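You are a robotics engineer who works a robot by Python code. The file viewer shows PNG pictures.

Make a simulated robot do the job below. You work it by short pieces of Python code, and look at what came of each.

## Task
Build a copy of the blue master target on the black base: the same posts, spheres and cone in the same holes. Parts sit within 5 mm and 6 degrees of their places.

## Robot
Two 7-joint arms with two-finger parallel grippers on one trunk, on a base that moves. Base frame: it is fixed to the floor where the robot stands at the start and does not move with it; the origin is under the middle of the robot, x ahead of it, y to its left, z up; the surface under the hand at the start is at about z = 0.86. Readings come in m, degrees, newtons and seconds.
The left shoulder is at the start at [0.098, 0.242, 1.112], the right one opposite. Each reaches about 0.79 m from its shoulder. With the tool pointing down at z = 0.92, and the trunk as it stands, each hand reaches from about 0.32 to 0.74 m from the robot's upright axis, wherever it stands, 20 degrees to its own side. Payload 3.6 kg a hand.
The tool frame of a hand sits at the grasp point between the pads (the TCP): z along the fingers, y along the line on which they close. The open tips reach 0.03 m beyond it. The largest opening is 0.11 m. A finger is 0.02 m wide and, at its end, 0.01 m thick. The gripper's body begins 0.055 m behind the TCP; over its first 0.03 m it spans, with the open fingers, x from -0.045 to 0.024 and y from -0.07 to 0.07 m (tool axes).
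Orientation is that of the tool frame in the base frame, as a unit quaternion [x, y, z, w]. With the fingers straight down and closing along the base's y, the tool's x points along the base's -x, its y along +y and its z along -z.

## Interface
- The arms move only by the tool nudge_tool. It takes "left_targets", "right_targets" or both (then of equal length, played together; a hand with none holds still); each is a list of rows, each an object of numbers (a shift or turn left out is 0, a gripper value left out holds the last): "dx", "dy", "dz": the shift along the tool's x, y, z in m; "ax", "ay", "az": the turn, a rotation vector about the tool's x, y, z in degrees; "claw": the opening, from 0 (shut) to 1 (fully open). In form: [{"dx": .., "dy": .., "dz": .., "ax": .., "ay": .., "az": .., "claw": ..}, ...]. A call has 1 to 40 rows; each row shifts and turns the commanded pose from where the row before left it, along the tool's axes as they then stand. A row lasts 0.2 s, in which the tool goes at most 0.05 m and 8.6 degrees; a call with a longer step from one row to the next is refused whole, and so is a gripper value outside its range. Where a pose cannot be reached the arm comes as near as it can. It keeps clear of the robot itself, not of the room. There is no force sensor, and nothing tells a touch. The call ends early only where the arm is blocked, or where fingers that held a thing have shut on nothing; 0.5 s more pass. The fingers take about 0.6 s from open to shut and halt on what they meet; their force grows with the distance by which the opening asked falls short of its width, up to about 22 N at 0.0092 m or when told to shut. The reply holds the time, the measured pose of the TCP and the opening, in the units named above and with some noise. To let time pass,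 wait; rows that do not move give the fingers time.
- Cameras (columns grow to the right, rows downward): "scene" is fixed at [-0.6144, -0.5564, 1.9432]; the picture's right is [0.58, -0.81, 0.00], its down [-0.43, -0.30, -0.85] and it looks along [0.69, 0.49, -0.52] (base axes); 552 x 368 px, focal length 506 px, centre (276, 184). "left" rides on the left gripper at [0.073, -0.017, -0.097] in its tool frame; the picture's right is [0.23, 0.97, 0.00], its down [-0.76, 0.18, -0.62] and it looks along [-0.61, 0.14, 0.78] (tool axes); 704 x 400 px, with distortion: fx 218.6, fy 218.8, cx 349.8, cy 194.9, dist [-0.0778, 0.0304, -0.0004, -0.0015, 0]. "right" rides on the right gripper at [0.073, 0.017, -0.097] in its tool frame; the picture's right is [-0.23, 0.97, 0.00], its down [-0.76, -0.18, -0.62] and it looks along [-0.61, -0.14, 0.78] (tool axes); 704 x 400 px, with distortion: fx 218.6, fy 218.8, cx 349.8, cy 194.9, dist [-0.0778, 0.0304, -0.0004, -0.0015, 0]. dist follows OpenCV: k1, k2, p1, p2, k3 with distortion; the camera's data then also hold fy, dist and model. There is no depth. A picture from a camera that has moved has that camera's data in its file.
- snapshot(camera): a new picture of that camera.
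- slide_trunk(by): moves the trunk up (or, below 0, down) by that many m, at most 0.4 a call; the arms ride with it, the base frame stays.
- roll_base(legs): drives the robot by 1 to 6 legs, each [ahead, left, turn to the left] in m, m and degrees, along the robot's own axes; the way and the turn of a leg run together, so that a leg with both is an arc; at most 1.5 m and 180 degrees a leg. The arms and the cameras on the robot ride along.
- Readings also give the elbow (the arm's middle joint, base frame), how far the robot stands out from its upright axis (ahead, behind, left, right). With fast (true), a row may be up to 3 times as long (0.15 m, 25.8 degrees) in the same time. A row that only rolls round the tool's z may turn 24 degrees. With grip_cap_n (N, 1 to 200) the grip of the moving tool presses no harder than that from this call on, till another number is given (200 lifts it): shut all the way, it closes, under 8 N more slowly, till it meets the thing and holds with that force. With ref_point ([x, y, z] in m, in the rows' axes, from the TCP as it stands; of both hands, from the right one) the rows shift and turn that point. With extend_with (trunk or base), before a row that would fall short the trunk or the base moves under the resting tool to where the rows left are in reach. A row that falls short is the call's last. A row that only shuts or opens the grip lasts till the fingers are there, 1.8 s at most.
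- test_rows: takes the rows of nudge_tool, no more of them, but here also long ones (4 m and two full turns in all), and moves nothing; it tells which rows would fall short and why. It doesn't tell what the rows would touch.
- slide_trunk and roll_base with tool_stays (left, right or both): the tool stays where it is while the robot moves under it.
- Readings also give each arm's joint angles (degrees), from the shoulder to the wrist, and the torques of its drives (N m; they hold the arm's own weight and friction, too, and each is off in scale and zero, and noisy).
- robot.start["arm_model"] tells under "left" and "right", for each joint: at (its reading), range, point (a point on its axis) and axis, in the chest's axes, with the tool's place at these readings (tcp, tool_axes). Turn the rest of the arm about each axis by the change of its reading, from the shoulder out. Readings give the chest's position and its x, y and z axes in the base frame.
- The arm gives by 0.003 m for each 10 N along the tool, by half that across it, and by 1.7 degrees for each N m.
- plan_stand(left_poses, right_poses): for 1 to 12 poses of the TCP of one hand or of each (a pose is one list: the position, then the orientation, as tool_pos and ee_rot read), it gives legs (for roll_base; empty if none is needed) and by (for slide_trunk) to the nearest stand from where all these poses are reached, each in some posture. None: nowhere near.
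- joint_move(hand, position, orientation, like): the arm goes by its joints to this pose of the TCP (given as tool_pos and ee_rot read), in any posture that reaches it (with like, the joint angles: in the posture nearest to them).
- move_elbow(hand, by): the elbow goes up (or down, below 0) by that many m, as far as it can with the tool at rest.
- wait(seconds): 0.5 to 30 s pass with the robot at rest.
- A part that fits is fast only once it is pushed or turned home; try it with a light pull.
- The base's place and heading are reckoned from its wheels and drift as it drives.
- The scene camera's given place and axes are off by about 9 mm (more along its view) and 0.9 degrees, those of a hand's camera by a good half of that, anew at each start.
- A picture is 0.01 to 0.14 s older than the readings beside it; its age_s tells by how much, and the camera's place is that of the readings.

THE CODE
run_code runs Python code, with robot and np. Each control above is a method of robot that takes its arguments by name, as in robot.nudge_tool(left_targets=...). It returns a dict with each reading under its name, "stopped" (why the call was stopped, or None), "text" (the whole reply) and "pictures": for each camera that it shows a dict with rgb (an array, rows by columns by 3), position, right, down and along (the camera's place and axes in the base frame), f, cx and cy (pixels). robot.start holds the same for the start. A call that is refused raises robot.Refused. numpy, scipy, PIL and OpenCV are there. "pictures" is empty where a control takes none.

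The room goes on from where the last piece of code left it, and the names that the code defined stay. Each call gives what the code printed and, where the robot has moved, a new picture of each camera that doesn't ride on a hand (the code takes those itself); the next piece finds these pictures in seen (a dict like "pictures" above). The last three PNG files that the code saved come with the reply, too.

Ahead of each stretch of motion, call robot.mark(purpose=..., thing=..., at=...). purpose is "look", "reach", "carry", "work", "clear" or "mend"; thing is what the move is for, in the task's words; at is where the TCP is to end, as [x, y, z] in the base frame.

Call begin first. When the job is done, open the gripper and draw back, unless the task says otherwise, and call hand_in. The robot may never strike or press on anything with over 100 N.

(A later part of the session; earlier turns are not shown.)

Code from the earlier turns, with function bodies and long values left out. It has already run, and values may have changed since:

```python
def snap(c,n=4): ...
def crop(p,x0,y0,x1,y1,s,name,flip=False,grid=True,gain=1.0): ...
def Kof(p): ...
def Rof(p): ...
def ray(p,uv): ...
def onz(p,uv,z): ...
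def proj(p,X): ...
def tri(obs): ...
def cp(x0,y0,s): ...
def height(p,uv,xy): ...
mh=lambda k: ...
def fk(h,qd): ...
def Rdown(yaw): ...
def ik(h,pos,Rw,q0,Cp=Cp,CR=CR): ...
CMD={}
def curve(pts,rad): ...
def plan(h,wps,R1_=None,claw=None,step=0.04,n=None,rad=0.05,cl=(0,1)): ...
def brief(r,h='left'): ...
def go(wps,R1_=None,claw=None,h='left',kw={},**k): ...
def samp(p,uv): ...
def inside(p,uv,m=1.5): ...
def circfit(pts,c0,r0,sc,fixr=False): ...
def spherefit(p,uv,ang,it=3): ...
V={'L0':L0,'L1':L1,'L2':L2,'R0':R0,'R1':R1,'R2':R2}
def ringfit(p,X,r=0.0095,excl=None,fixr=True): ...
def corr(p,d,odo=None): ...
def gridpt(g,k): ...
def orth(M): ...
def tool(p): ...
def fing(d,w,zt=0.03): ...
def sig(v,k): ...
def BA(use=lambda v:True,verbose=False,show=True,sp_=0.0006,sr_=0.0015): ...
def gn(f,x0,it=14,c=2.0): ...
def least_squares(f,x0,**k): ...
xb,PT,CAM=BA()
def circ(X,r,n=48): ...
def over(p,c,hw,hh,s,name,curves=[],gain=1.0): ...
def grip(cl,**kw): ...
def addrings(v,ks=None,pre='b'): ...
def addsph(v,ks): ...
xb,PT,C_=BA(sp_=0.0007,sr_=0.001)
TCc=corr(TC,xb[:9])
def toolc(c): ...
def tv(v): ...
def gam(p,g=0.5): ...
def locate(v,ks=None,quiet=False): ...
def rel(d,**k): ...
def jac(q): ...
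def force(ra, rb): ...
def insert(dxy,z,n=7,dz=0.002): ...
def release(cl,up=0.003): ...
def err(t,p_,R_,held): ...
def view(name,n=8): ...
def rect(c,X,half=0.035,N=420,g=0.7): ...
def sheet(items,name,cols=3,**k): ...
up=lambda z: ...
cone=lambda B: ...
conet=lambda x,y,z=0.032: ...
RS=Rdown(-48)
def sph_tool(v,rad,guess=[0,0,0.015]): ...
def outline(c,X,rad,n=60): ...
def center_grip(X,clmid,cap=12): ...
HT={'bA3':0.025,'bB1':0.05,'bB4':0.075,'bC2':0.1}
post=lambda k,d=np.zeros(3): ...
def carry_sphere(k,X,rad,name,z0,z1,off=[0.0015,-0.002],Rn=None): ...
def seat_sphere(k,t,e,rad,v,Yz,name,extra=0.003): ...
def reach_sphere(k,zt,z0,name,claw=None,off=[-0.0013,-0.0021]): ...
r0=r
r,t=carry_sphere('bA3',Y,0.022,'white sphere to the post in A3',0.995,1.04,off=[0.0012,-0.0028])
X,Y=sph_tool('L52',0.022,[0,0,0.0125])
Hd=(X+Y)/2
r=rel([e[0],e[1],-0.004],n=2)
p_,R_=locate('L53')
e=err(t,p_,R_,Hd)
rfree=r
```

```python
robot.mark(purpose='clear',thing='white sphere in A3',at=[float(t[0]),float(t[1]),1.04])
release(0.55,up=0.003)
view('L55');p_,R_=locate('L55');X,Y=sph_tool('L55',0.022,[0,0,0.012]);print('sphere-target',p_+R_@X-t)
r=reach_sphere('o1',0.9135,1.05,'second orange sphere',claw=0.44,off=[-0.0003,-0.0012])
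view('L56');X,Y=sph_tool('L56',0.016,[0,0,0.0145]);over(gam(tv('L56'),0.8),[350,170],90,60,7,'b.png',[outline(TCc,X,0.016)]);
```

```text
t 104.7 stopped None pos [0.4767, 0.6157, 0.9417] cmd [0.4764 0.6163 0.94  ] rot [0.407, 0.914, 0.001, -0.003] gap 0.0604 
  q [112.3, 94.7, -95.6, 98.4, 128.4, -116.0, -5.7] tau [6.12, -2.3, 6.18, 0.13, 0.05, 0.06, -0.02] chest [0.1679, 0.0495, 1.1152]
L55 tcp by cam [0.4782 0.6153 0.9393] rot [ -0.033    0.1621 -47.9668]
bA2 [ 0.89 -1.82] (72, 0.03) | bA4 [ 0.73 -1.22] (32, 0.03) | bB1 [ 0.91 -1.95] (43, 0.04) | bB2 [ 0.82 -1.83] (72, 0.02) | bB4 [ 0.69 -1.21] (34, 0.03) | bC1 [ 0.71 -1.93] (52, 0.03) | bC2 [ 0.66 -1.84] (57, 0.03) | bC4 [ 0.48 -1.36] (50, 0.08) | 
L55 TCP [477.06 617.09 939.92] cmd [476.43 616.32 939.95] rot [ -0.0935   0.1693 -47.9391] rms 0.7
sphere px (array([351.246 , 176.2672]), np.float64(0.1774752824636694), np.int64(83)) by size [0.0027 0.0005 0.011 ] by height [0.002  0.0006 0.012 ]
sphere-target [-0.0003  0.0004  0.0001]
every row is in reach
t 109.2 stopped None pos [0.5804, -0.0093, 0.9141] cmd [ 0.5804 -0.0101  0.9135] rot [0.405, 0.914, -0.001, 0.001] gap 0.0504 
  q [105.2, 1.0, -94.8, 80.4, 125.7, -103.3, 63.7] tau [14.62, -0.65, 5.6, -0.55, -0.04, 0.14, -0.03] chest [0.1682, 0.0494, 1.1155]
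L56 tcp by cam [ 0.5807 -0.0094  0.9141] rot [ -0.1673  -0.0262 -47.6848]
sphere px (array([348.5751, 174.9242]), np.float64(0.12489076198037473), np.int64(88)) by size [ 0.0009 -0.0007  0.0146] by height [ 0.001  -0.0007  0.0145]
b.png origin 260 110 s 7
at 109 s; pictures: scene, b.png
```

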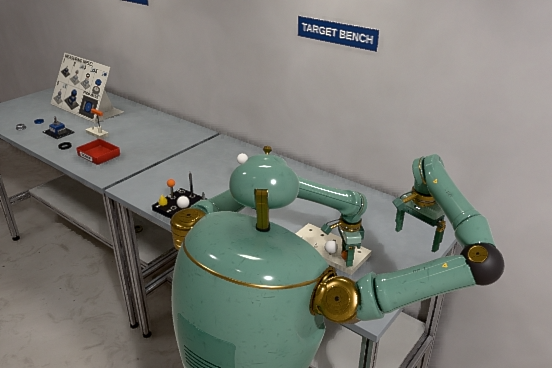

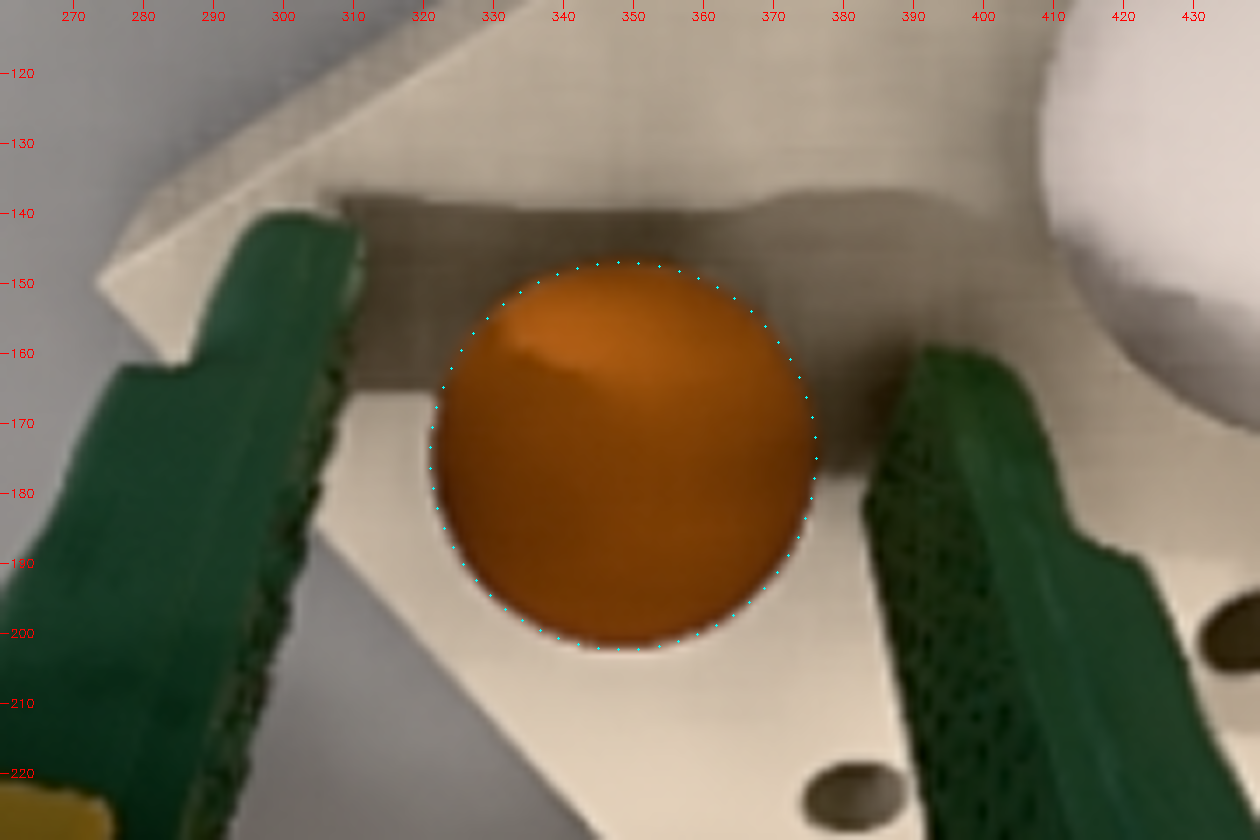

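```python
r0=r;r=center_grip(X,0.40,cap=16);print(force(r0,r))
view('L57');X,Y=sph_tool('L57',0.016,[0,0,0.0143])
assert r['left_finger_gap']>0.027
r,t=carry_sphere('bB4',X,0.016,'orange sphere to the post in B4',1.0,1.05,off=[0.0,-0.002])
view('L58');p_,R_=locate('L58');X,Y=sph_tool('L58',0.016,[0,0,0.0141]);Hd=(X+Y)/2;e=err(t,p_,R_,Hd);print(e);rfree=r
over(gam(CAM['L58'],0.6),[350,155],50,55,9,'b.png',[outline(CAM['L58'],p_+R_@X,0.016),circ(PT['bB4'],0.0094)]+post('bB4'));crop(V['L58'],0,0,704,400,2,'c.png',grid=False);
```

```text
t 110.8 stopped None pos [0.581, -0.0102, 0.9138] cmd [ 0.5796 -0.0108  0.9135] rot [0.405, 0.914, -0.001, -0.002] gap 0.0306 
  q [105.2, 0.7, -94.9, 80.2, 125.9, -103.4, 63.7] tau [14.85, -0.45, 5.83, -0.29, 0.01, 0.1, 0.02] chest [0.1682, 0.0493, 1.1155]
[-0.9523  1.0379  1.2051]
L57 tcp by cam [ 0.5804 -0.0115  0.9133] rot [ -0.2542   0.0598 -47.8208]
sphere px (array([350.3879, 175.7813]), np.float64(0.12525385110037343), np.int64(82)) by size [0.0009 0.0004 0.014 ] by height [0.0008 0.0004 0.0143]
every row is in reach
t 115.2 stopped None pos [0.5272, 0.5589, 1.0013] cmd [0.528  0.5597 1.0013] rot [0.406, 0.914, 0.001, 0.0] gap 0.0306 
  q [113.8, 83.6, -88.0, 97.4, 139.2, -129.1, 12.5] tau [7.96, -2.48, 5.98, 0.1, 0.12, 0.04, -0.03] chest [0.1657, 0.0499, 1.1172]
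L58 tcp by cam [0.5275 0.5577 1.0003] rot [  0.1338  -0.0479 -47.9669]
bA4 [-0.04 -1.95] (72, 0.02) | bB2 [ 0.13 -2.48] (72, 0.02) | bB3 [ 0.02 -2.3 ] (72, 0.03) | bB4 [-0.07 -2.01] (56, 0.02) | bC1 [ 0.07 -2.6 ] (52, 0.03) | bC2 [-0.06 -2.58] (57, 0.04) | bC3 [-0.22 -2.35] (72, 0.03) | bC4 [-0.31 -2.14] (41, 0.02) | 
L58 TCP [ 527.43  560.05 1001.  ] cmd [ 528.02  559.72 1001.35] rot [  0.0814  -0.0447 -47.8859] rms 0.78
sphere px (array([350.4023, 175.7975]), np.float64(0.1254720025730789), np.int64(73)) by size [0.0011 0.0004 0.0138] by height [0.0009 0.0004 0.0141]
[ 0.0006  0.0016 -0.0142]
b.png origin 300 100 s 9
at 115 s; pictures: scene, b.png, c.png
```

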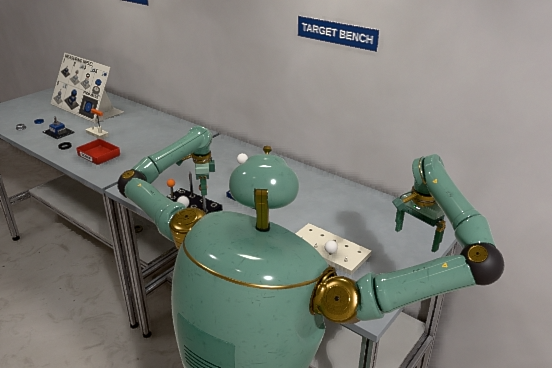

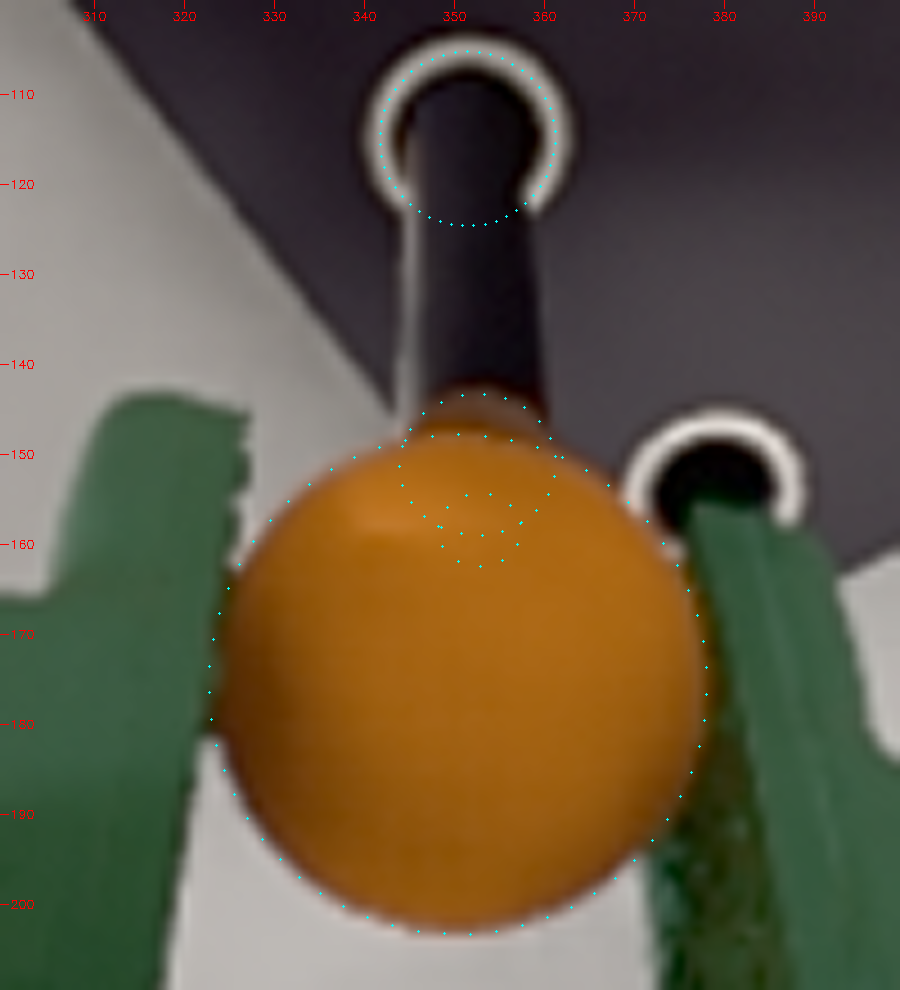

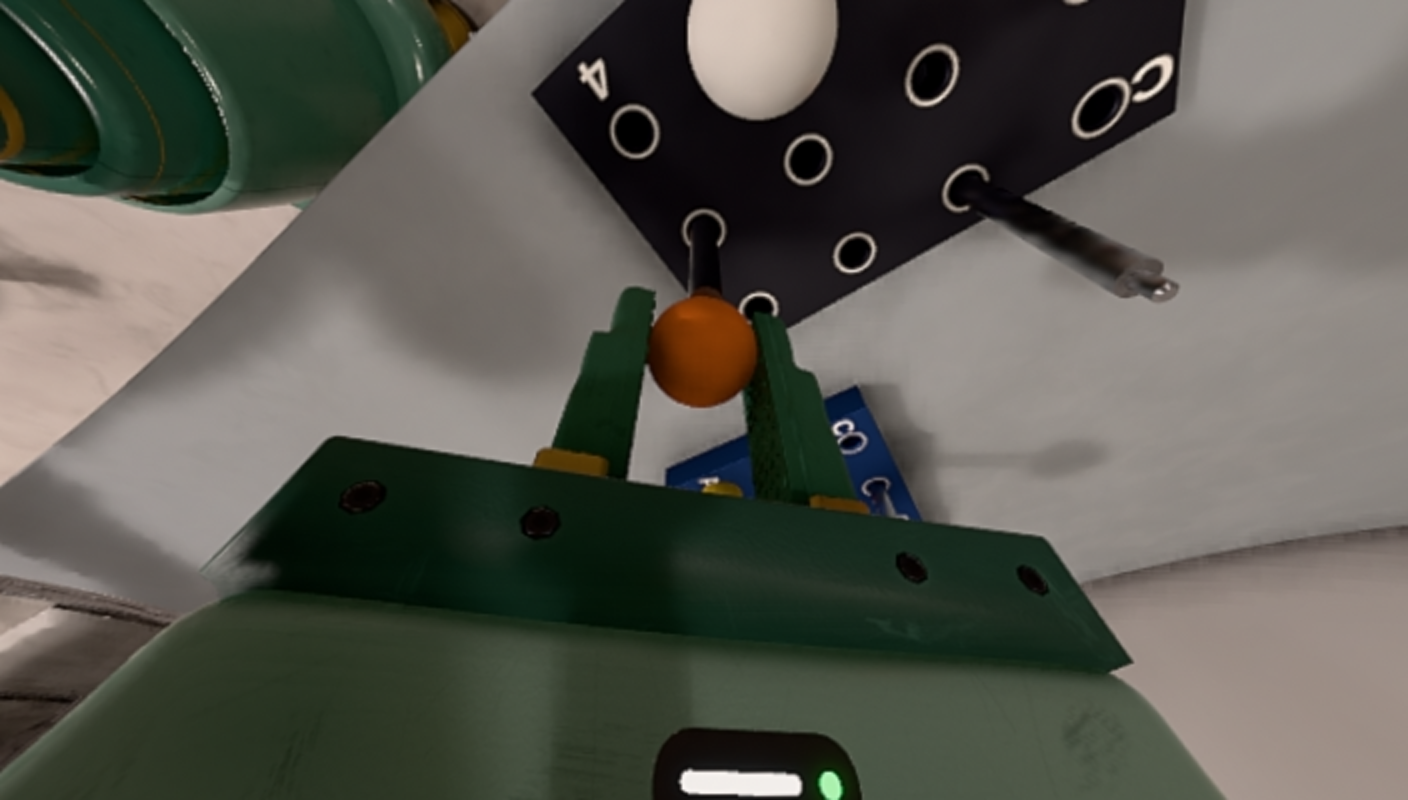

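```python
tt=t+[-0.0003,0.0002,0];e=err(tt,p_,R_,Hd)
r=rel([e[0],e[1],-0.002],n=2)
view('L59');p_,R_=locate('L59');e=err(tt,p_,R_,Hd);print(e);rfree=r
if np.linalg.norm(e[:2])<0.0015: seat_sphere('bB4',t,e,0.016,'L60',0.014,'press orange sphere onto the post in B4',extra=0.004)
sheet([(CAM[v],PT[k]+up(HT[k]),post(k)) for v,k in(('L58','bC2'),('L59','bC2'),('L60','bC2')) if v in CAM],'a.png',half=0.016)
```

```text
t 116.0 stopped None pos [0.5282, 0.5599, 0.9992] cmd [0.5283 0.5616 0.9993] rot [0.406, 0.914, 0.0, 0.0] gap 0.0306 
  q [113.4, 83.5, -88.1, 96.9, 138.7, -128.5, 11.8] tau [7.96, -3.1, 5.84, -0.37, -0.05, 0.14, -0.04] chest [0.1657, 0.0498, 1.1173]
L59 tcp by cam [0.5285 0.5591 0.9972] rot [  0.1006  -0.0305 -47.8855]
bA4 [-0.09 -2.12] (72, 0.05) | bB2 [-0.25 -3.05] (72, 0.05) | bB3 [-0.32 -2.63] (72, 0.06) | bB4 [-0.32 -2.14] (56, 0.04) | bC1 [-0.58 -3.28] (52, 0.04) | bC2 [-0.62 -3.08] (57, 0.04) | bC3 [-0.76 -2.64] (72, 0.06) | bC4 [-0.77 -2.27] (36, 0.02) | 
L59 TCP [528.48 561.63 998.7 ] cmd [528.32 561.56 999.35] rot [  0.0752  -0.0309 -47.8558] rms 0.72
[-0.0008  0.0003 -0.0119]
t 117.5 stopped None pos [0.5279, 0.5613, 0.9862] cmd [0.5276 0.5618 0.9834] rot [0.406, 0.914, 0.001, 0.001] gap 0.0306 
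  q [111.5, 84.2, -88.3, 97.5, 135.9, -124.8, 9.3] tau [6.14, -2.56, 4.53, -0.36, 0.33, -0.16, 0.03] chest [0.1653, 0.0494, 1.1174]
L60 tcp by cam [0.5255 0.5601 0.986 ] rot [  0.1976  -0.1882 -47.9216]
bA4 [-2.38 -2.2 ] (72, 0.03) | bB2 [-2.06 -2.4 ] (72, 0.04) | bB3 [-2.18 -2.37] (72, 0.04) | bB4 [-2.25 -2.26] (56, 0.03) | bC1 [-2.   -2.43] (52, 0.02) | bC2 [-2.12 -2.5 ] (56, 0.04) | bC3 [-2.24 -2.44] (72, 0.02) | 
L60 TCP [527.74 562.51 986.15] cmd [527.56 561.82 983.43] rot [  0.1602  -0.1861 -47.841 ] rms 0.81
sphere px (array([350.3964, 175.8105]), np.float64(0.12565157544426925), np.int64(77)) by size [0.0012 0.0003 0.0137] by height [0.001  0.0004 0.014 ]
sphere-target [-0.0004  0.0009 -0.0003] [-0.0002  0.0008 -0.0007] force [-2.0243 -0.3254 -3.9975]
b.png origin 280 115 s 9
at 118 s; pictures: scene, b.png, a.png
```

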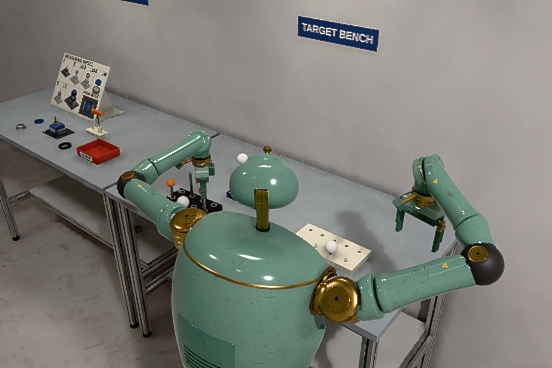

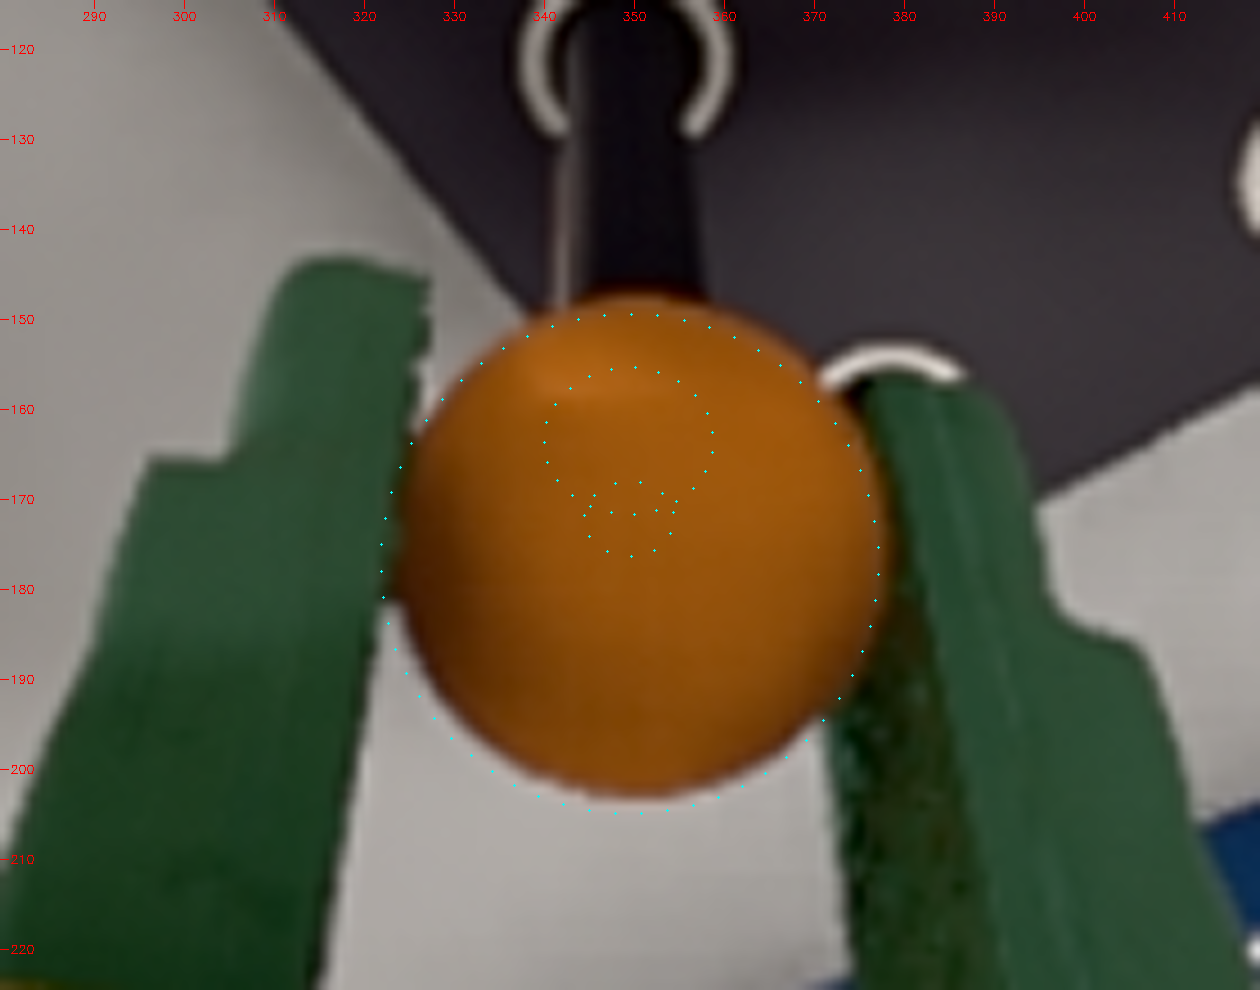

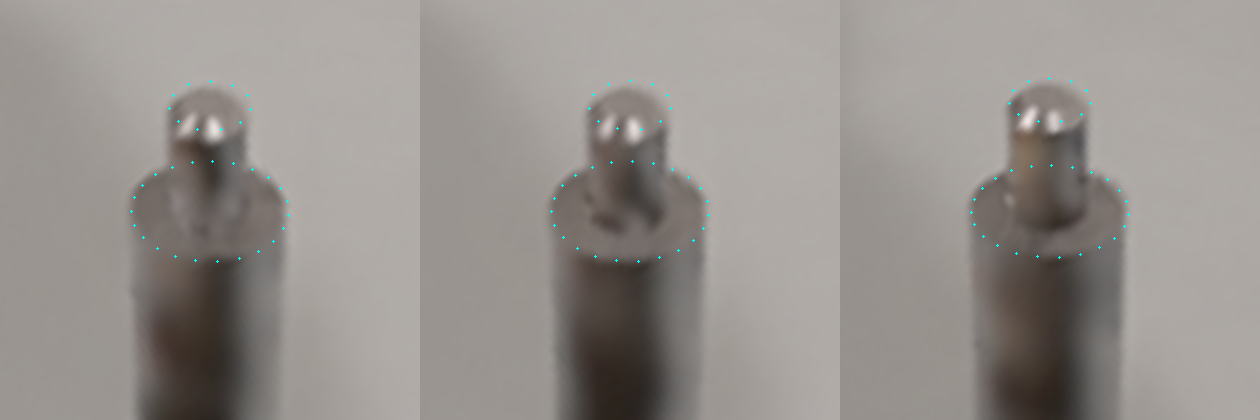

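```python
robot.mark(purpose='clear',thing='orange sphere in B4',at=[float(t[0]),float(t[1]),1.05])
release(0.55,up=0.003)
view('L61');p_,R_=locate('L61');X,Y=sph_tool('L61',0.016,[0,0,0.014]);print('sphere-target',p_+R_@X-t)
r=reach_sphere('w1',0.919,1.06,'last white sphere',off=[-0.0005,-0.0012])
view('L62');X,Y=sph_tool('L62',0.022,[0,0,0.0135]);over(gam(tv('L62'),0.8),[350,170],90,60,7,'b.png',[outline(TCc,X,0.022)]);
```

```text
t 118.2 stopped None pos [0.5274, 0.5608, 0.9867] cmd [0.5276 0.5618 0.9864] rot [0.406, 0.914, 0.001, 0.001] gap 0.0606 
  q [111.6, 84.3, -88.2, 97.8, 136.1, -125.1, 9.7] tau [8.11, -2.75, 5.86, -0.59, 0.17, -0.12, -0.02] chest [0.1656, 0.0498, 1.1172]
L61 tcp by cam [0.525  0.5596 0.9865] rot [  0.2008  -0.1712 -47.8897]
bA4 [-2.37 -2.14] (72, 0.03) | bB2 [-2.07 -2.37] (72, 0.04) | bB3 [-2.17 -2.3 ] (72, 0.03) | bB4 [-2.27 -2.19] (55, 0.02) | bC1 [-2.02 -2.4 ] (52, 0.04) | bC2 [-2.13 -2.45] (56, 0.04) | bC3 [-2.25 -2.39] (72, 0.02) | bC4 [-2.39 -2.33] (48, 0.03) | 
L61 TCP [527.24 562.01 986.69] cmd [527.56 561.82 986.43] rot [  0.158   -0.17   -47.8054] rms 0.77
sphere px (array([350.4505, 176.3774]), np.float64(0.12468937450405204), np.int64(88)) by size [0.0004 0.0005 0.0143] by height [0.0006 0.0005 0.014 ]
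sphere-target [-0.0002 -0.     -0.0004]
every row is in reach
t 122.2 stopped None pos [0.5843, 0.049, 0.9199] cmd [0.5838 0.05   0.919 ] rot [0.406, 0.914, 0.001, 0.001] gap 0.0606 
  q [104.7, 11.5, -93.2, 90.0, 125.4, -105.8, 63.9] tau [14.56, -0.13, 5.99, 0.37, 0.04, 0.12, 0.03] chest [0.1657, 0.0495, 1.1174]
L62 tcp by cam [0.5858 0.0492 0.9203] rot [  0.2087  -0.1409 -47.8308]
sphere px (array([349.579 , 174.6903]), np.float64(0.1728057271570288), np.int64(81)) by size [ 0.0014 -0.0002  0.0143] by height [ 0.0019 -0.0003  0.0135]
b.png origin 260 110 s 7
at 122 s; pictures: scene, b.png
```

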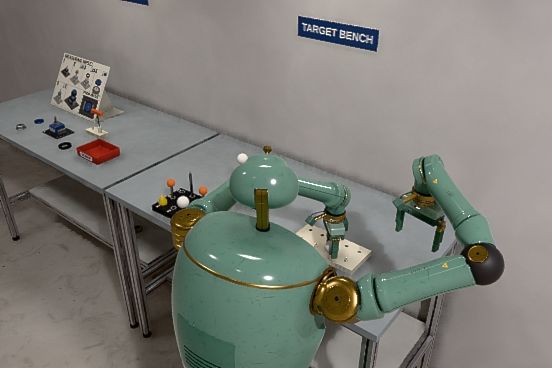

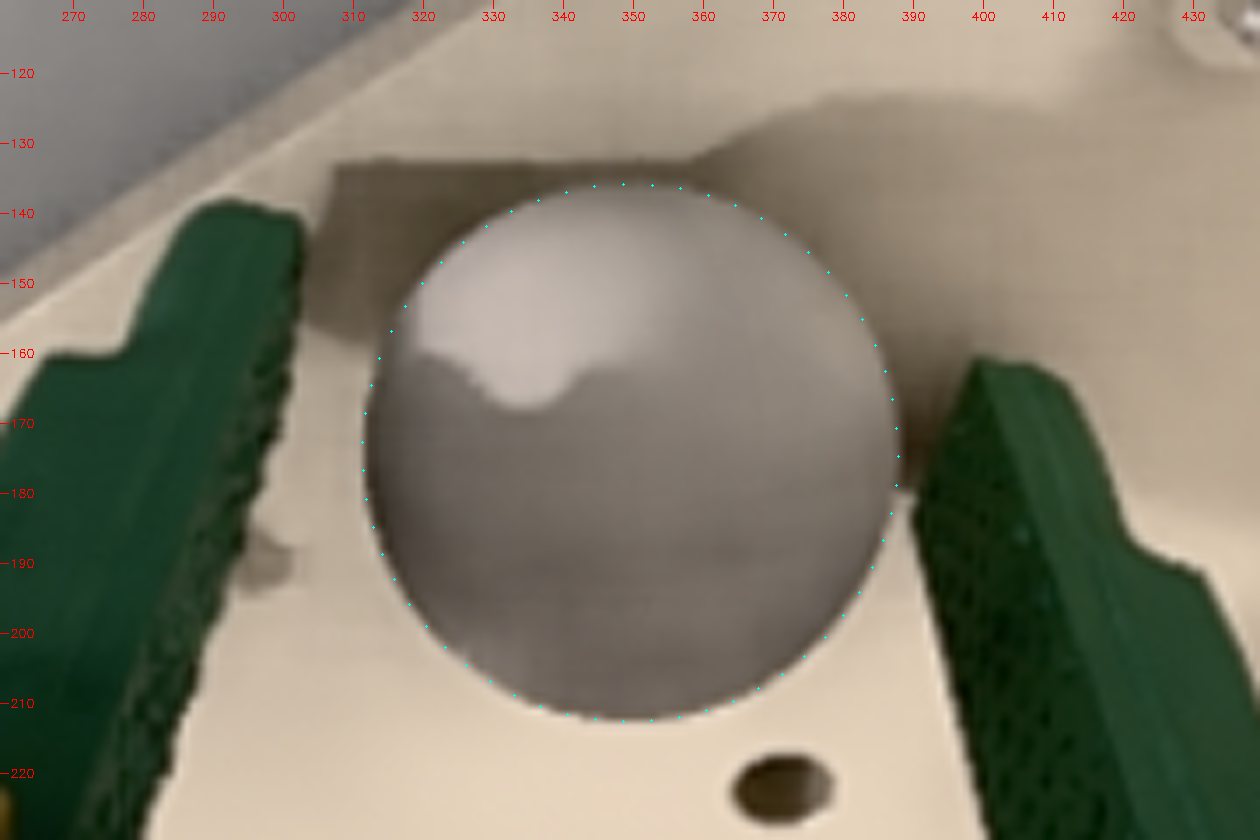

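```python
r0=r;r=center_grip([0,0.0004,0],0.51,cap=16);print(force(r0,r))
view('L63');X,Y=sph_tool('L63',0.022,[0,0,0.014])
assert r['left_finger_gap']>0.039
r,t=carry_sphere('bC2',X,0.022,'white sphere to the post in C2',0.99,1.078,off=[0.0003,-0.002])
view('L64');p_,R_=locate('L64');X,Y=sph_tool('L64',0.022,[0,0,0.0138]);Hd=(X+Y)/2;e=err(t,p_,R_,Hd);print(e);rfree=r
over(gam(CAM['L64'],0.6),[350,155],55,65,8,'b.png',[outline(CAM['L64'],p_+R_@X,0.022),circ(PT['bC2'],0.0094)]+post('bC2'));crop(V['L64'],0,0,704,400,2,'c.png',grid=False);
```

```text
t 123.6 stopped None pos [0.5847, 0.0503, 0.9204] cmd [0.5838 0.05   0.919 ] rot [0.406, 0.914, 0.0, 0.0] gap 0.0422 
  q [104.8, 11.6, -93.2, 90.0, 125.6, -105.8, 63.8] tau [13.85, -0.07, 5.33, -0.44, -0.02, -0.16, -0.04] chest [0.1656, 0.0495, 1.1174]
[ 2.2612 -0.8452 -2.8523]
L63 tcp by cam [0.5848 0.0488 0.921 ] rot [  0.0393   0.005  -47.8663]
sphere px (array([350.3136, 175.2105]), np.float64(0.17179977569625438), np.int64(77)) by size [0.0009 0.0003 0.0147] by height [0.0013 0.0002 0.014 ]
every row is in reach
t 128.3 stopped None pos [0.5813, 0.6734, 1.033] cmd [0.5806 0.6721 1.033 ] rot [0.406, 0.914, 0.001, 0.0] gap 0.0422 
  q [110.9, 68.7, -77.6, 54.4, 133.0, -138.3, -10.7] tau [10.51, -2.29, 4.5, 1.8, -0.04, 0.1, 0.04] chest [0.1659, 0.0499, 1.1168]
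L64 tcp by cam [0.5818 0.6723 1.0328] rot [  0.1437  -0.069  -47.7593]
bA4 [ 0.68 -2.73] (47, 0.04) | bB2 [ 0.63 -2.98] (72, 0.04) | bB3 [ 0.69 -2.83] (72, 0.03) | bB4 [ 0.76 -2.71] (57, 0.03) | bC1 [ 0.54 -2.88] (52, 0.02) | bC2 [ 0.6  -2.95] (57, 0.03) | bC3 [ 0.57 -2.78] (69, 0.03) | bC4 [ 0.62 -2.71] (72, 0.04) | 
L64 TCP [ 581.12  675.2  1033.06] cmd [ 580.58  672.08 1033.04] rot [  0.1419  -0.0705 -47.7725] rms 0.53
sphere px (array([350.2512, 175.3192]), np.float64(0.1723203490764743), np.int64(61)) by size [0.001  0.0003 0.0144] by height [0.0014 0.0002 0.0138]
[-0.0006 -0.0013 -0.0152]
b.png origin 295 90 s 8
at 128 s; pictures: scene, b.png, c.png
```

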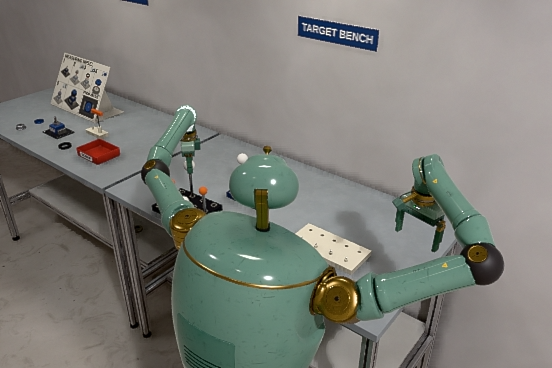

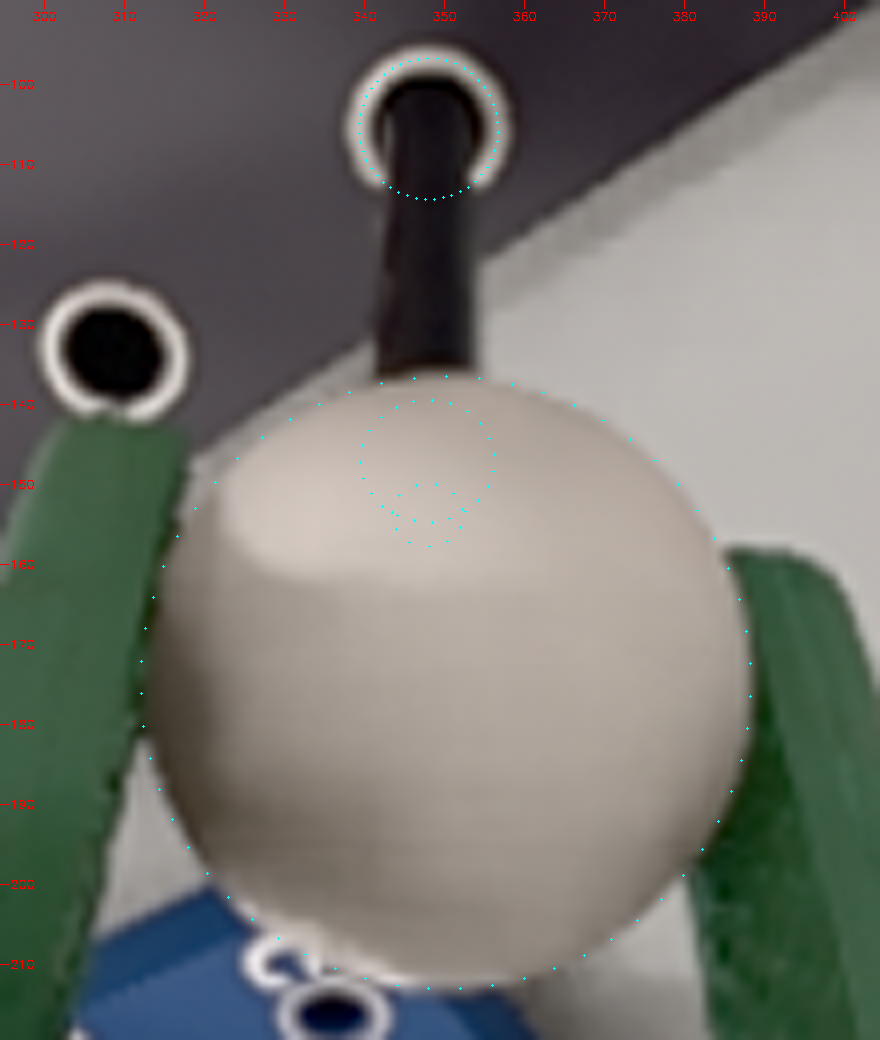

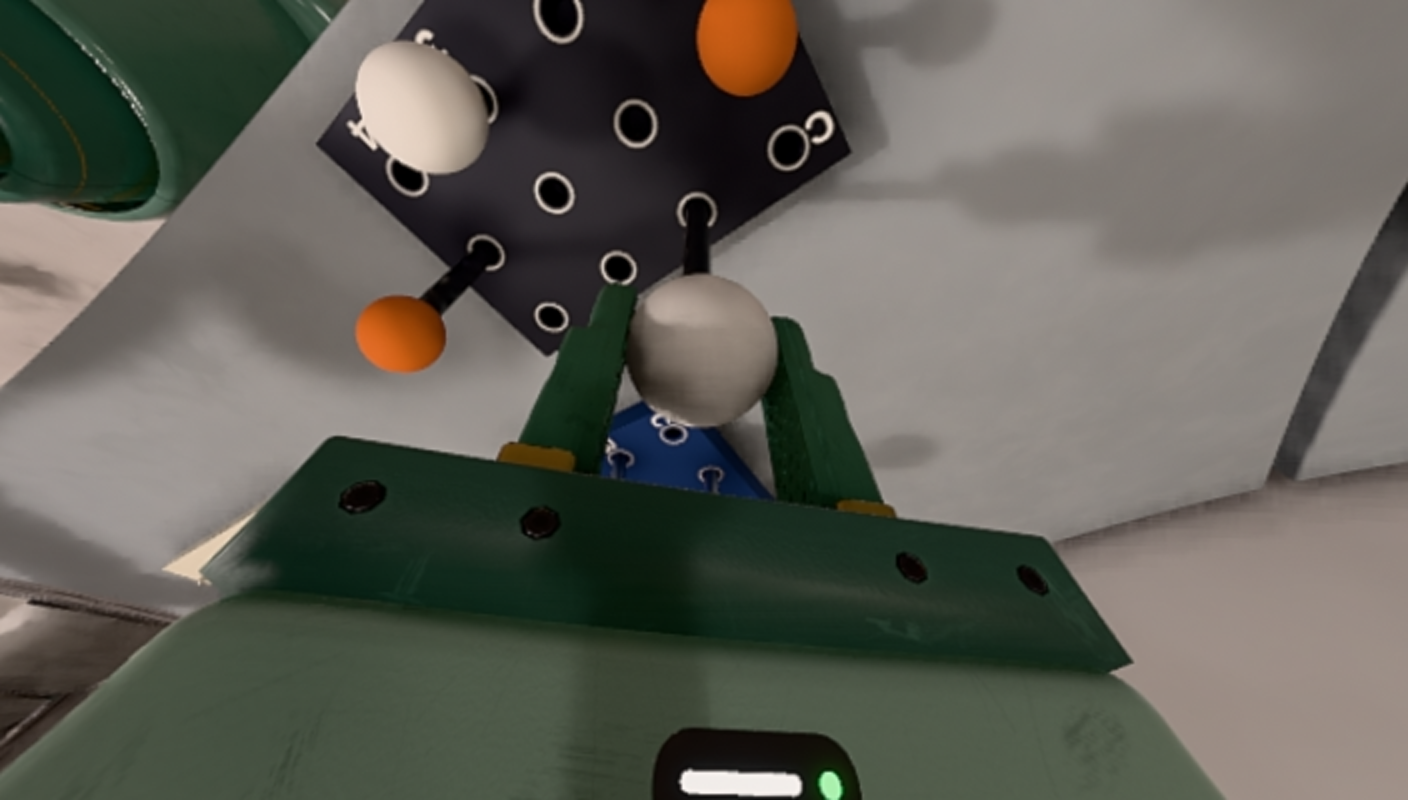

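```python
Hd=X;e=err(t,p_,R_,Hd)
r=rel([e[0],e[1]*0.5,-0.003],n=2)
view('L65');p_,R_=locate('L65');e=err(t,p_,R_,Hd);print(e);rfree=r
if np.linalg.norm(e[:2])<0.0015: seat_sphere('bC2',t,e,0.022,'L66',0.0143,'press white sphere onto the post in C2',extra=0.004)
```

```text
t 128.9 stopped None pos [0.5822, 0.6715, 1.0311] cmd [0.5799 0.6715 1.03  ] rot [0.406, 0.914, 0.001, 0.0] gap 0.0422 
  q [110.3, 69.1, -77.5, 55.3, 132.8, -137.6, -10.7] tau [10.61, -2.27, 4.7, 1.39, 0.1, 0.01, -0.02] chest [0.166, 0.0499, 1.1168]
L65 tcp by cam [0.5806 0.6723 1.0293] rot [  0.1206  -0.0662 -47.8469]
bA2 [-0.42 -1.61] (41, 0.02) | bA4 [-0.45 -1.29] (47, 0.04) | bB2 [-0.41 -1.6 ] (72, 0.03) | bB3 [-0.43 -1.42] (72, 0.04) | bB4 [-0.42 -1.26] (57, 0.04) | bC1 [-0.5 -1.6] (52, 0.02) | bC2 [-0.49 -1.6 ] (55, 0.03) | bC3 [-0.56 -1.45] (65, 0.03) | bC4 [-0.58 -1.32] (72, 0.04) | 
L65 TCP [ 581.02  673.99 1029.65] cmd [ 579.87  671.48 1030.04] rot [  0.1085  -0.0751 -47.8376] rms 0.46
[-0.0006  0.     -0.0115]
t 130.4 stopped None pos [0.5791, 0.6713, 1.0175] cmd [0.5793 0.6715 1.0146] rot [0.406, 0.914, 0.003, 0.002] gap 0.0422 
  q [108.1, 70.4, -77.0, 57.4, 131.3, -134.4, -11.9] tau [7.39, -1.28, 3.07, 0.2, 0.3, -0.27, -0.02] chest [0.1667, 0.0492, 1.1173]
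L66 tcp by cam [0.5794 0.6719 1.0176] rot [  0.4415  -0.1802 -47.8295]
bA2 [-0.02 -0.59] (40, 0.01) | bA4 [-0.04  0.01] (45, 0.03) | bB2 [-0.06 -0.61] (72, 0.02) | bB3 [-0.09 -0.35] (72, 0.03) | bB4 [-0.13 -0.04] (57, 0.03) | bC1 [-0.18 -0.71] (52, 0.04) | bC2 [-0.23 -0.65] (56, 0.02) | bC3 [-0.34 -0.33] (50, 0.03) | bC4 [-0.39 -0.04] (72, 0.04) | 
L66 TCP [ 579.47  672.63 1018.4 ] cmd [ 579.25  671.5  1014.58] rot [  0.4091  -0.1945 -47.8015] rms 0.63
sphere px (array([350.273 , 175.3477]), np.float64(0.17224185450128063), np.int64(76)) by size [0.001  0.0003 0.0144] by height [0.0011 0.0003 0.0143]
sphere-target [-0.0008 -0.0013  0.0002] [-0.0009 -0.0013  0.0003] force [-0.7946  1.1846 -7.5813]
b.png origin 280 115 s 9
at 130 s; pictures: scene, b.png
```

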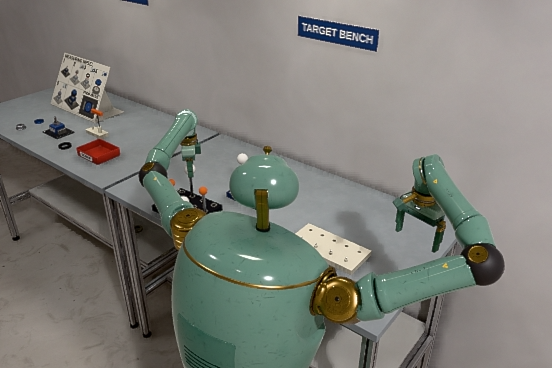

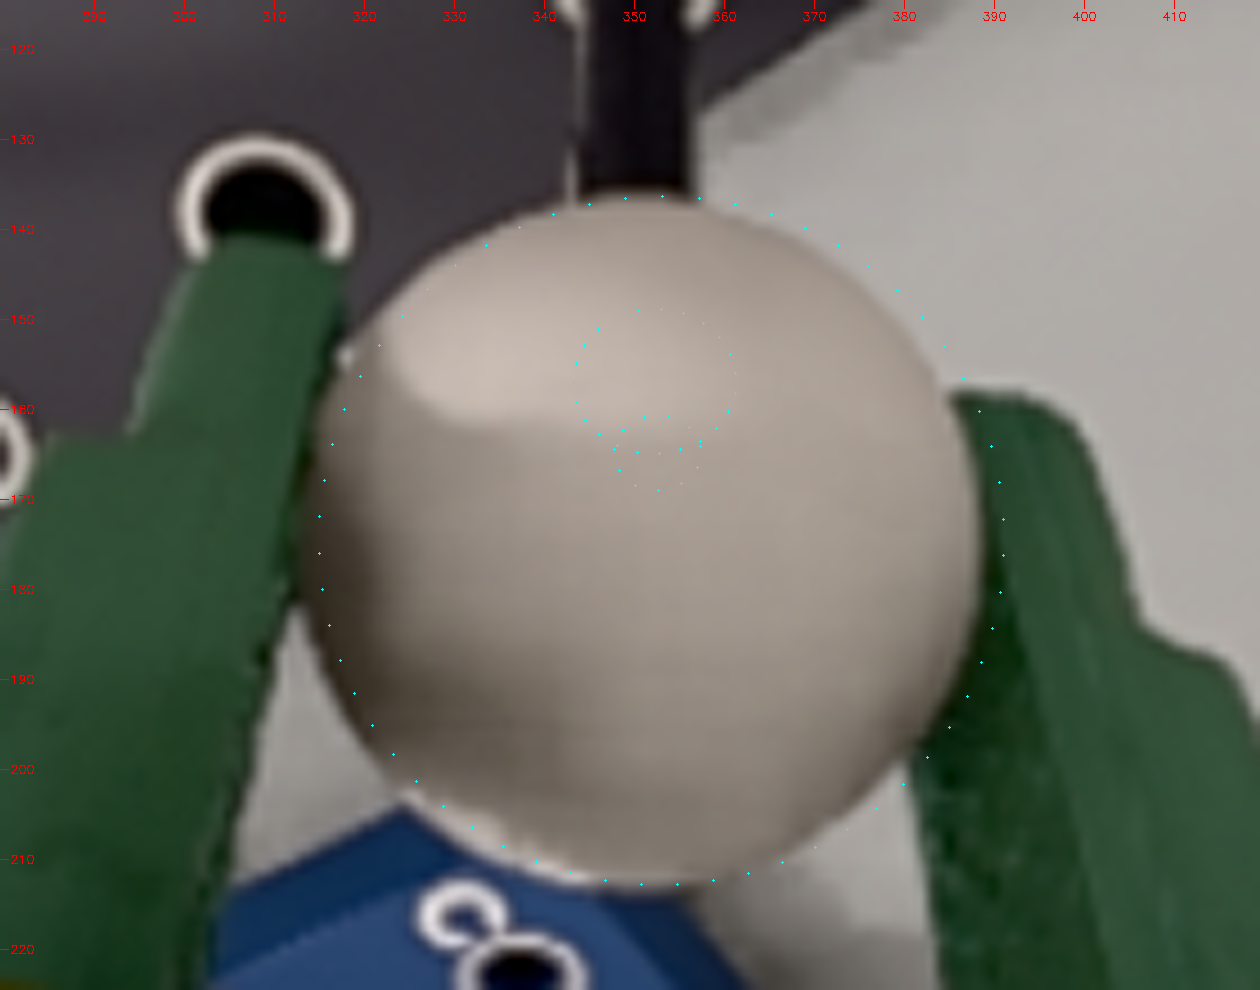

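```python
robot.mark(purpose='clear',thing='white sphere in C2 and the finished copy',at=[0.57,0.38,1.12])
d=np.array([0.0004,0.0007,0.0032]);dt=CMD['left'][1].T@d
r=robot.nudge_tool(left_targets=[dict(zip(['dx','dy','dz'],map(float,dt))),{'claw':0.65}]);CMD['left'][0]=CMD['left'][0]+d;CMD['left'][2]=0.65;brief(r)
view('L67');p_,R_=locate('L67');X,Y=sph_tool('L67',0.022,[0,0,0.014]);print('sphere-target',p_+R_@X-t)
if np.linalg.norm(p_+R_@X-t)<0.0035:
    c0=CMD['left'][0];wps=[[c0[0],c0[1],1.10],[0.57,0.38,1.12]]
    tr=robot.test_rows(left_targets=plan('left',wps,Rdown(0),claw=1.0,rad=0.03,cl=(0.25,0.9))[0])['text'];print(tr)
    if 'every row' in tr:
        r=go(wps,Rdown(0),claw=1.0,rad=0.03,cl=(0.25,0.9))
        view('L68');locate('L68');crop(V['L68'],0,0,704,400,2,'c.png',grid=False)
```

```text
t 131.1 stopped None pos [0.5803, 0.674, 1.0177] cmd [0.5797 0.6722 1.0178] rot [0.405, 0.914, -0.001, 0.001] gap 0.0714 
  q [108.3, 69.8, -77.1, 56.0, 131.7, -135.1, -12.2] tau [10.42, -2.33, 4.46, 2.0, -0.01, -0.02, 0.0] chest [0.1664, 0.05, 1.1158]
L67 tcp by cam [0.5797 0.6738 1.0183] rot [ -0.0355  -0.0231 -47.7655]
bA2 [-0.49 -0.93] (42, 0.03) | bA3 [-0.47 -0.84] (31, 0.02) | bA4 [-0.47 -0.92] (44, 0.04) | bB2 [-0.32 -0.89] (72, 0.06) | bB3 [-0.3 -0.9] (72, 0.04) | bB4 [-0.3  -0.87] (57, 0.03) | bC1 [-0.19 -0.68] (52, 0.02) | bC2 [-0.23 -0.88] (56, 0.05) | bC3 [-0.27 -0.88] (72, 0.03) | 
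L67 TCP [ 580.03  674.63 1017.89] cmd [ 579.65  672.2  1017.78] rot [ -0.0536  -0.0298 -47.7567] rms 0.55
sphere px (array([349.6301, 176.6048]), np.float64(0.1729667604960676), np.int64(80)) by size [ 0.0006 -0.      0.0136] by height [0.0003 0.0001 0.014 ]
sphere-target [-0.0003  0.0001  0.0005]
every row is in reach
t 134.0 stopped None pos [0.5702, 0.379, 1.122] cmd [0.57 0.38 1.12] rot [0.002, 1.0, 0.001, 0.002] gap 0.1101 
  q [146.5, 55.8, -112.5, 96.9, 160.4, -127.4, 83.9] tau [10.32, -5.81, 5.26, -3.57, 0.02, 0.12, -0.02] chest [0.1665, 0.0499, 1.1158]
L68 tcp by cam [0.5708 0.38   1.1205] rot [ 0.1568 -0.12   -0.283 ]
bA3 [ 0.6  -0.53] (53, 0.02) | bA4 [ 0.54 -0.26] (72, 0.03) | bB1 [ 0.66 -1.16] (52, 0.08) | bB2 [ 0.58 -1.22] (57, 0.05) | bB4 [ 0.38 -0.44] (57, 0.03) | bC1 [ 0.44 -1.41] (35, 0.05) | bC2 [ 0.31 -1.22] (59, 0.07) | bC3 [ 0.22 -0.87] (72, 0.06) | bC4 [ 0.14 -0.48] (72, 0.05) | 
L68 TCP [ 570.6   379.57 1121.67] cmd [ 570.  380. 1120.] rot [ 0.2038 -0.13   -0.1944] rms 0.71
at 134 s; pictures: scene, c.png
```

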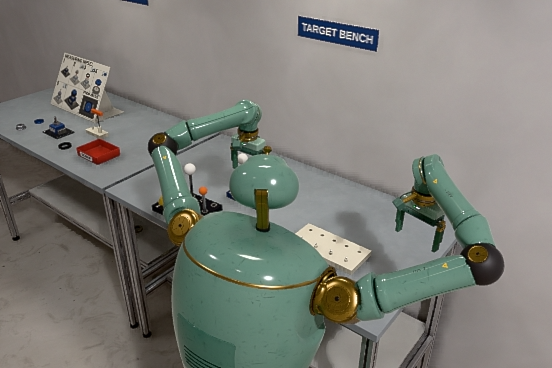

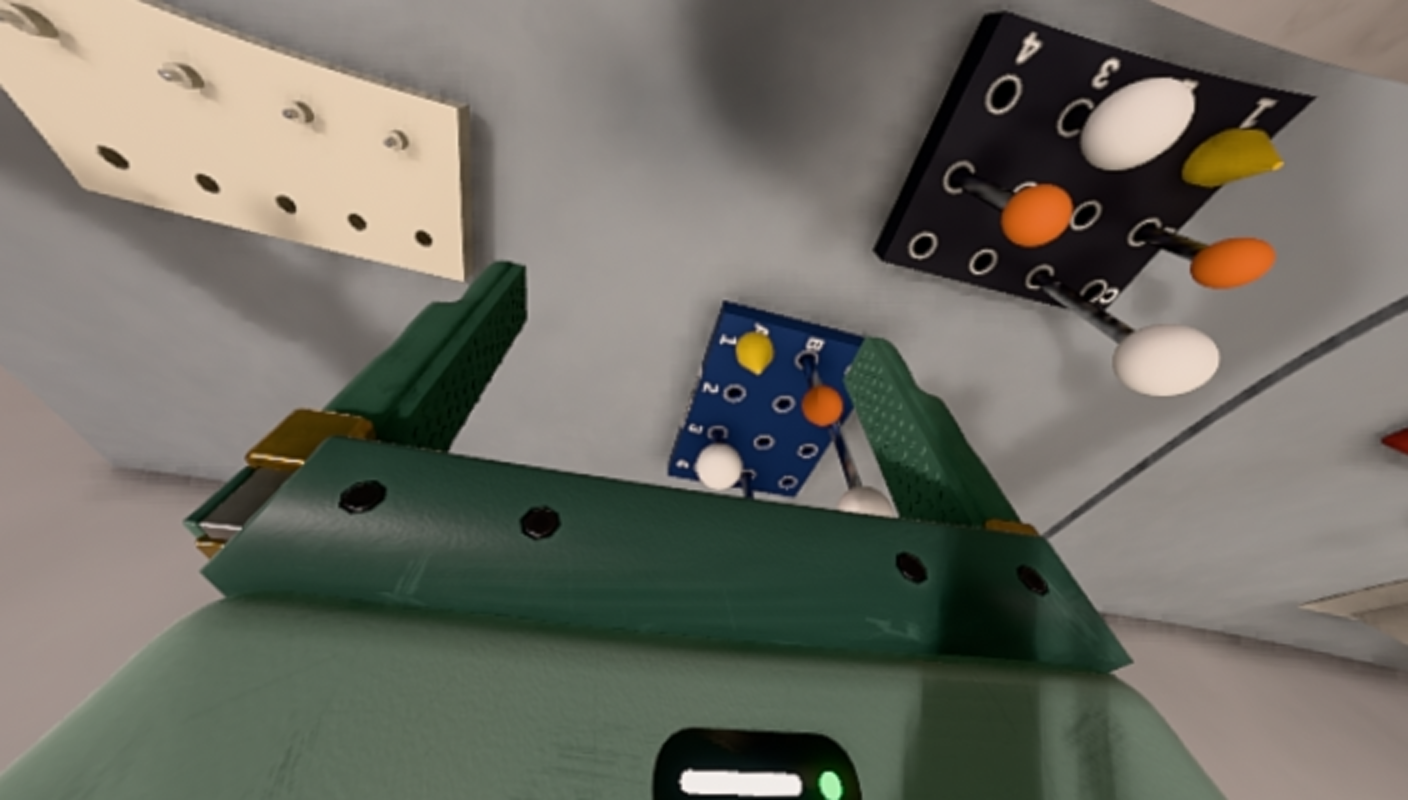

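```python
RAD={'A3':0.022,'B1':0.016,'B4':0.016,'C2':0.022}
def model(c,pre):
    cs=[circ(PT[pre+'A1'],0.016,24),circ(PT[pre+'A1']+up(0.0395),0.0015,8)]
    for k,rad in RAD.items():
        X=PT[pre+k]+up(HT['b'+k]+rad-0.0005);cs+=[outline(c,X,rad,40),circ(PT[pre+k],0.0094,20)]
        D=np.linalg.norm(X-c['position']);f=spherefit(c,proj(c,X)[0],np.arcsin(rad/D))
        if f: print(pre,k,'off mm',np.round((c['position']+ray(c,f[0])[0]*D-X)*1000,1),'radius',round(np.sin(f[1])*D*1000,1),'n',f[2])
    return cs
over(gam(CAM['L68'],0.75),[545,102],120,102,5,'a.png',model(CAM['L68'],'b'))
over(gam(CAM['L3'],0.75),[590,250],114,88,5,'b.png',model(CAM['L3'],'m'));
```

```text
b A3 off mm [-0.1  0.1  0.1] radius 22.1 n 86
b B1 off mm [-0.1 -0.2 -0.3] radius 16.0 n 90
b B4 off mm [-0.3 -0.2 -0.2] radius 16.1 n 81
b C2 off mm [-0.1  0.6  0.8] radius 21.3 n 75
a.png origin 425 0 s 5
m A3 off mm [-0.1  0.  -0.1] radius 22.1 n 88
m B1 off mm [-0.2 -0.1 -0.5] radius 15.9 n 84
m B4 off mm [-0.8  0.3 -0.4] radius 15.8 n 90
m C2 off mm [-0.  -0.1 -0.6] radius 21.4 n 34
b.png origin 476 162 s 5
at 134 s; pictures: a.png, b.png
```

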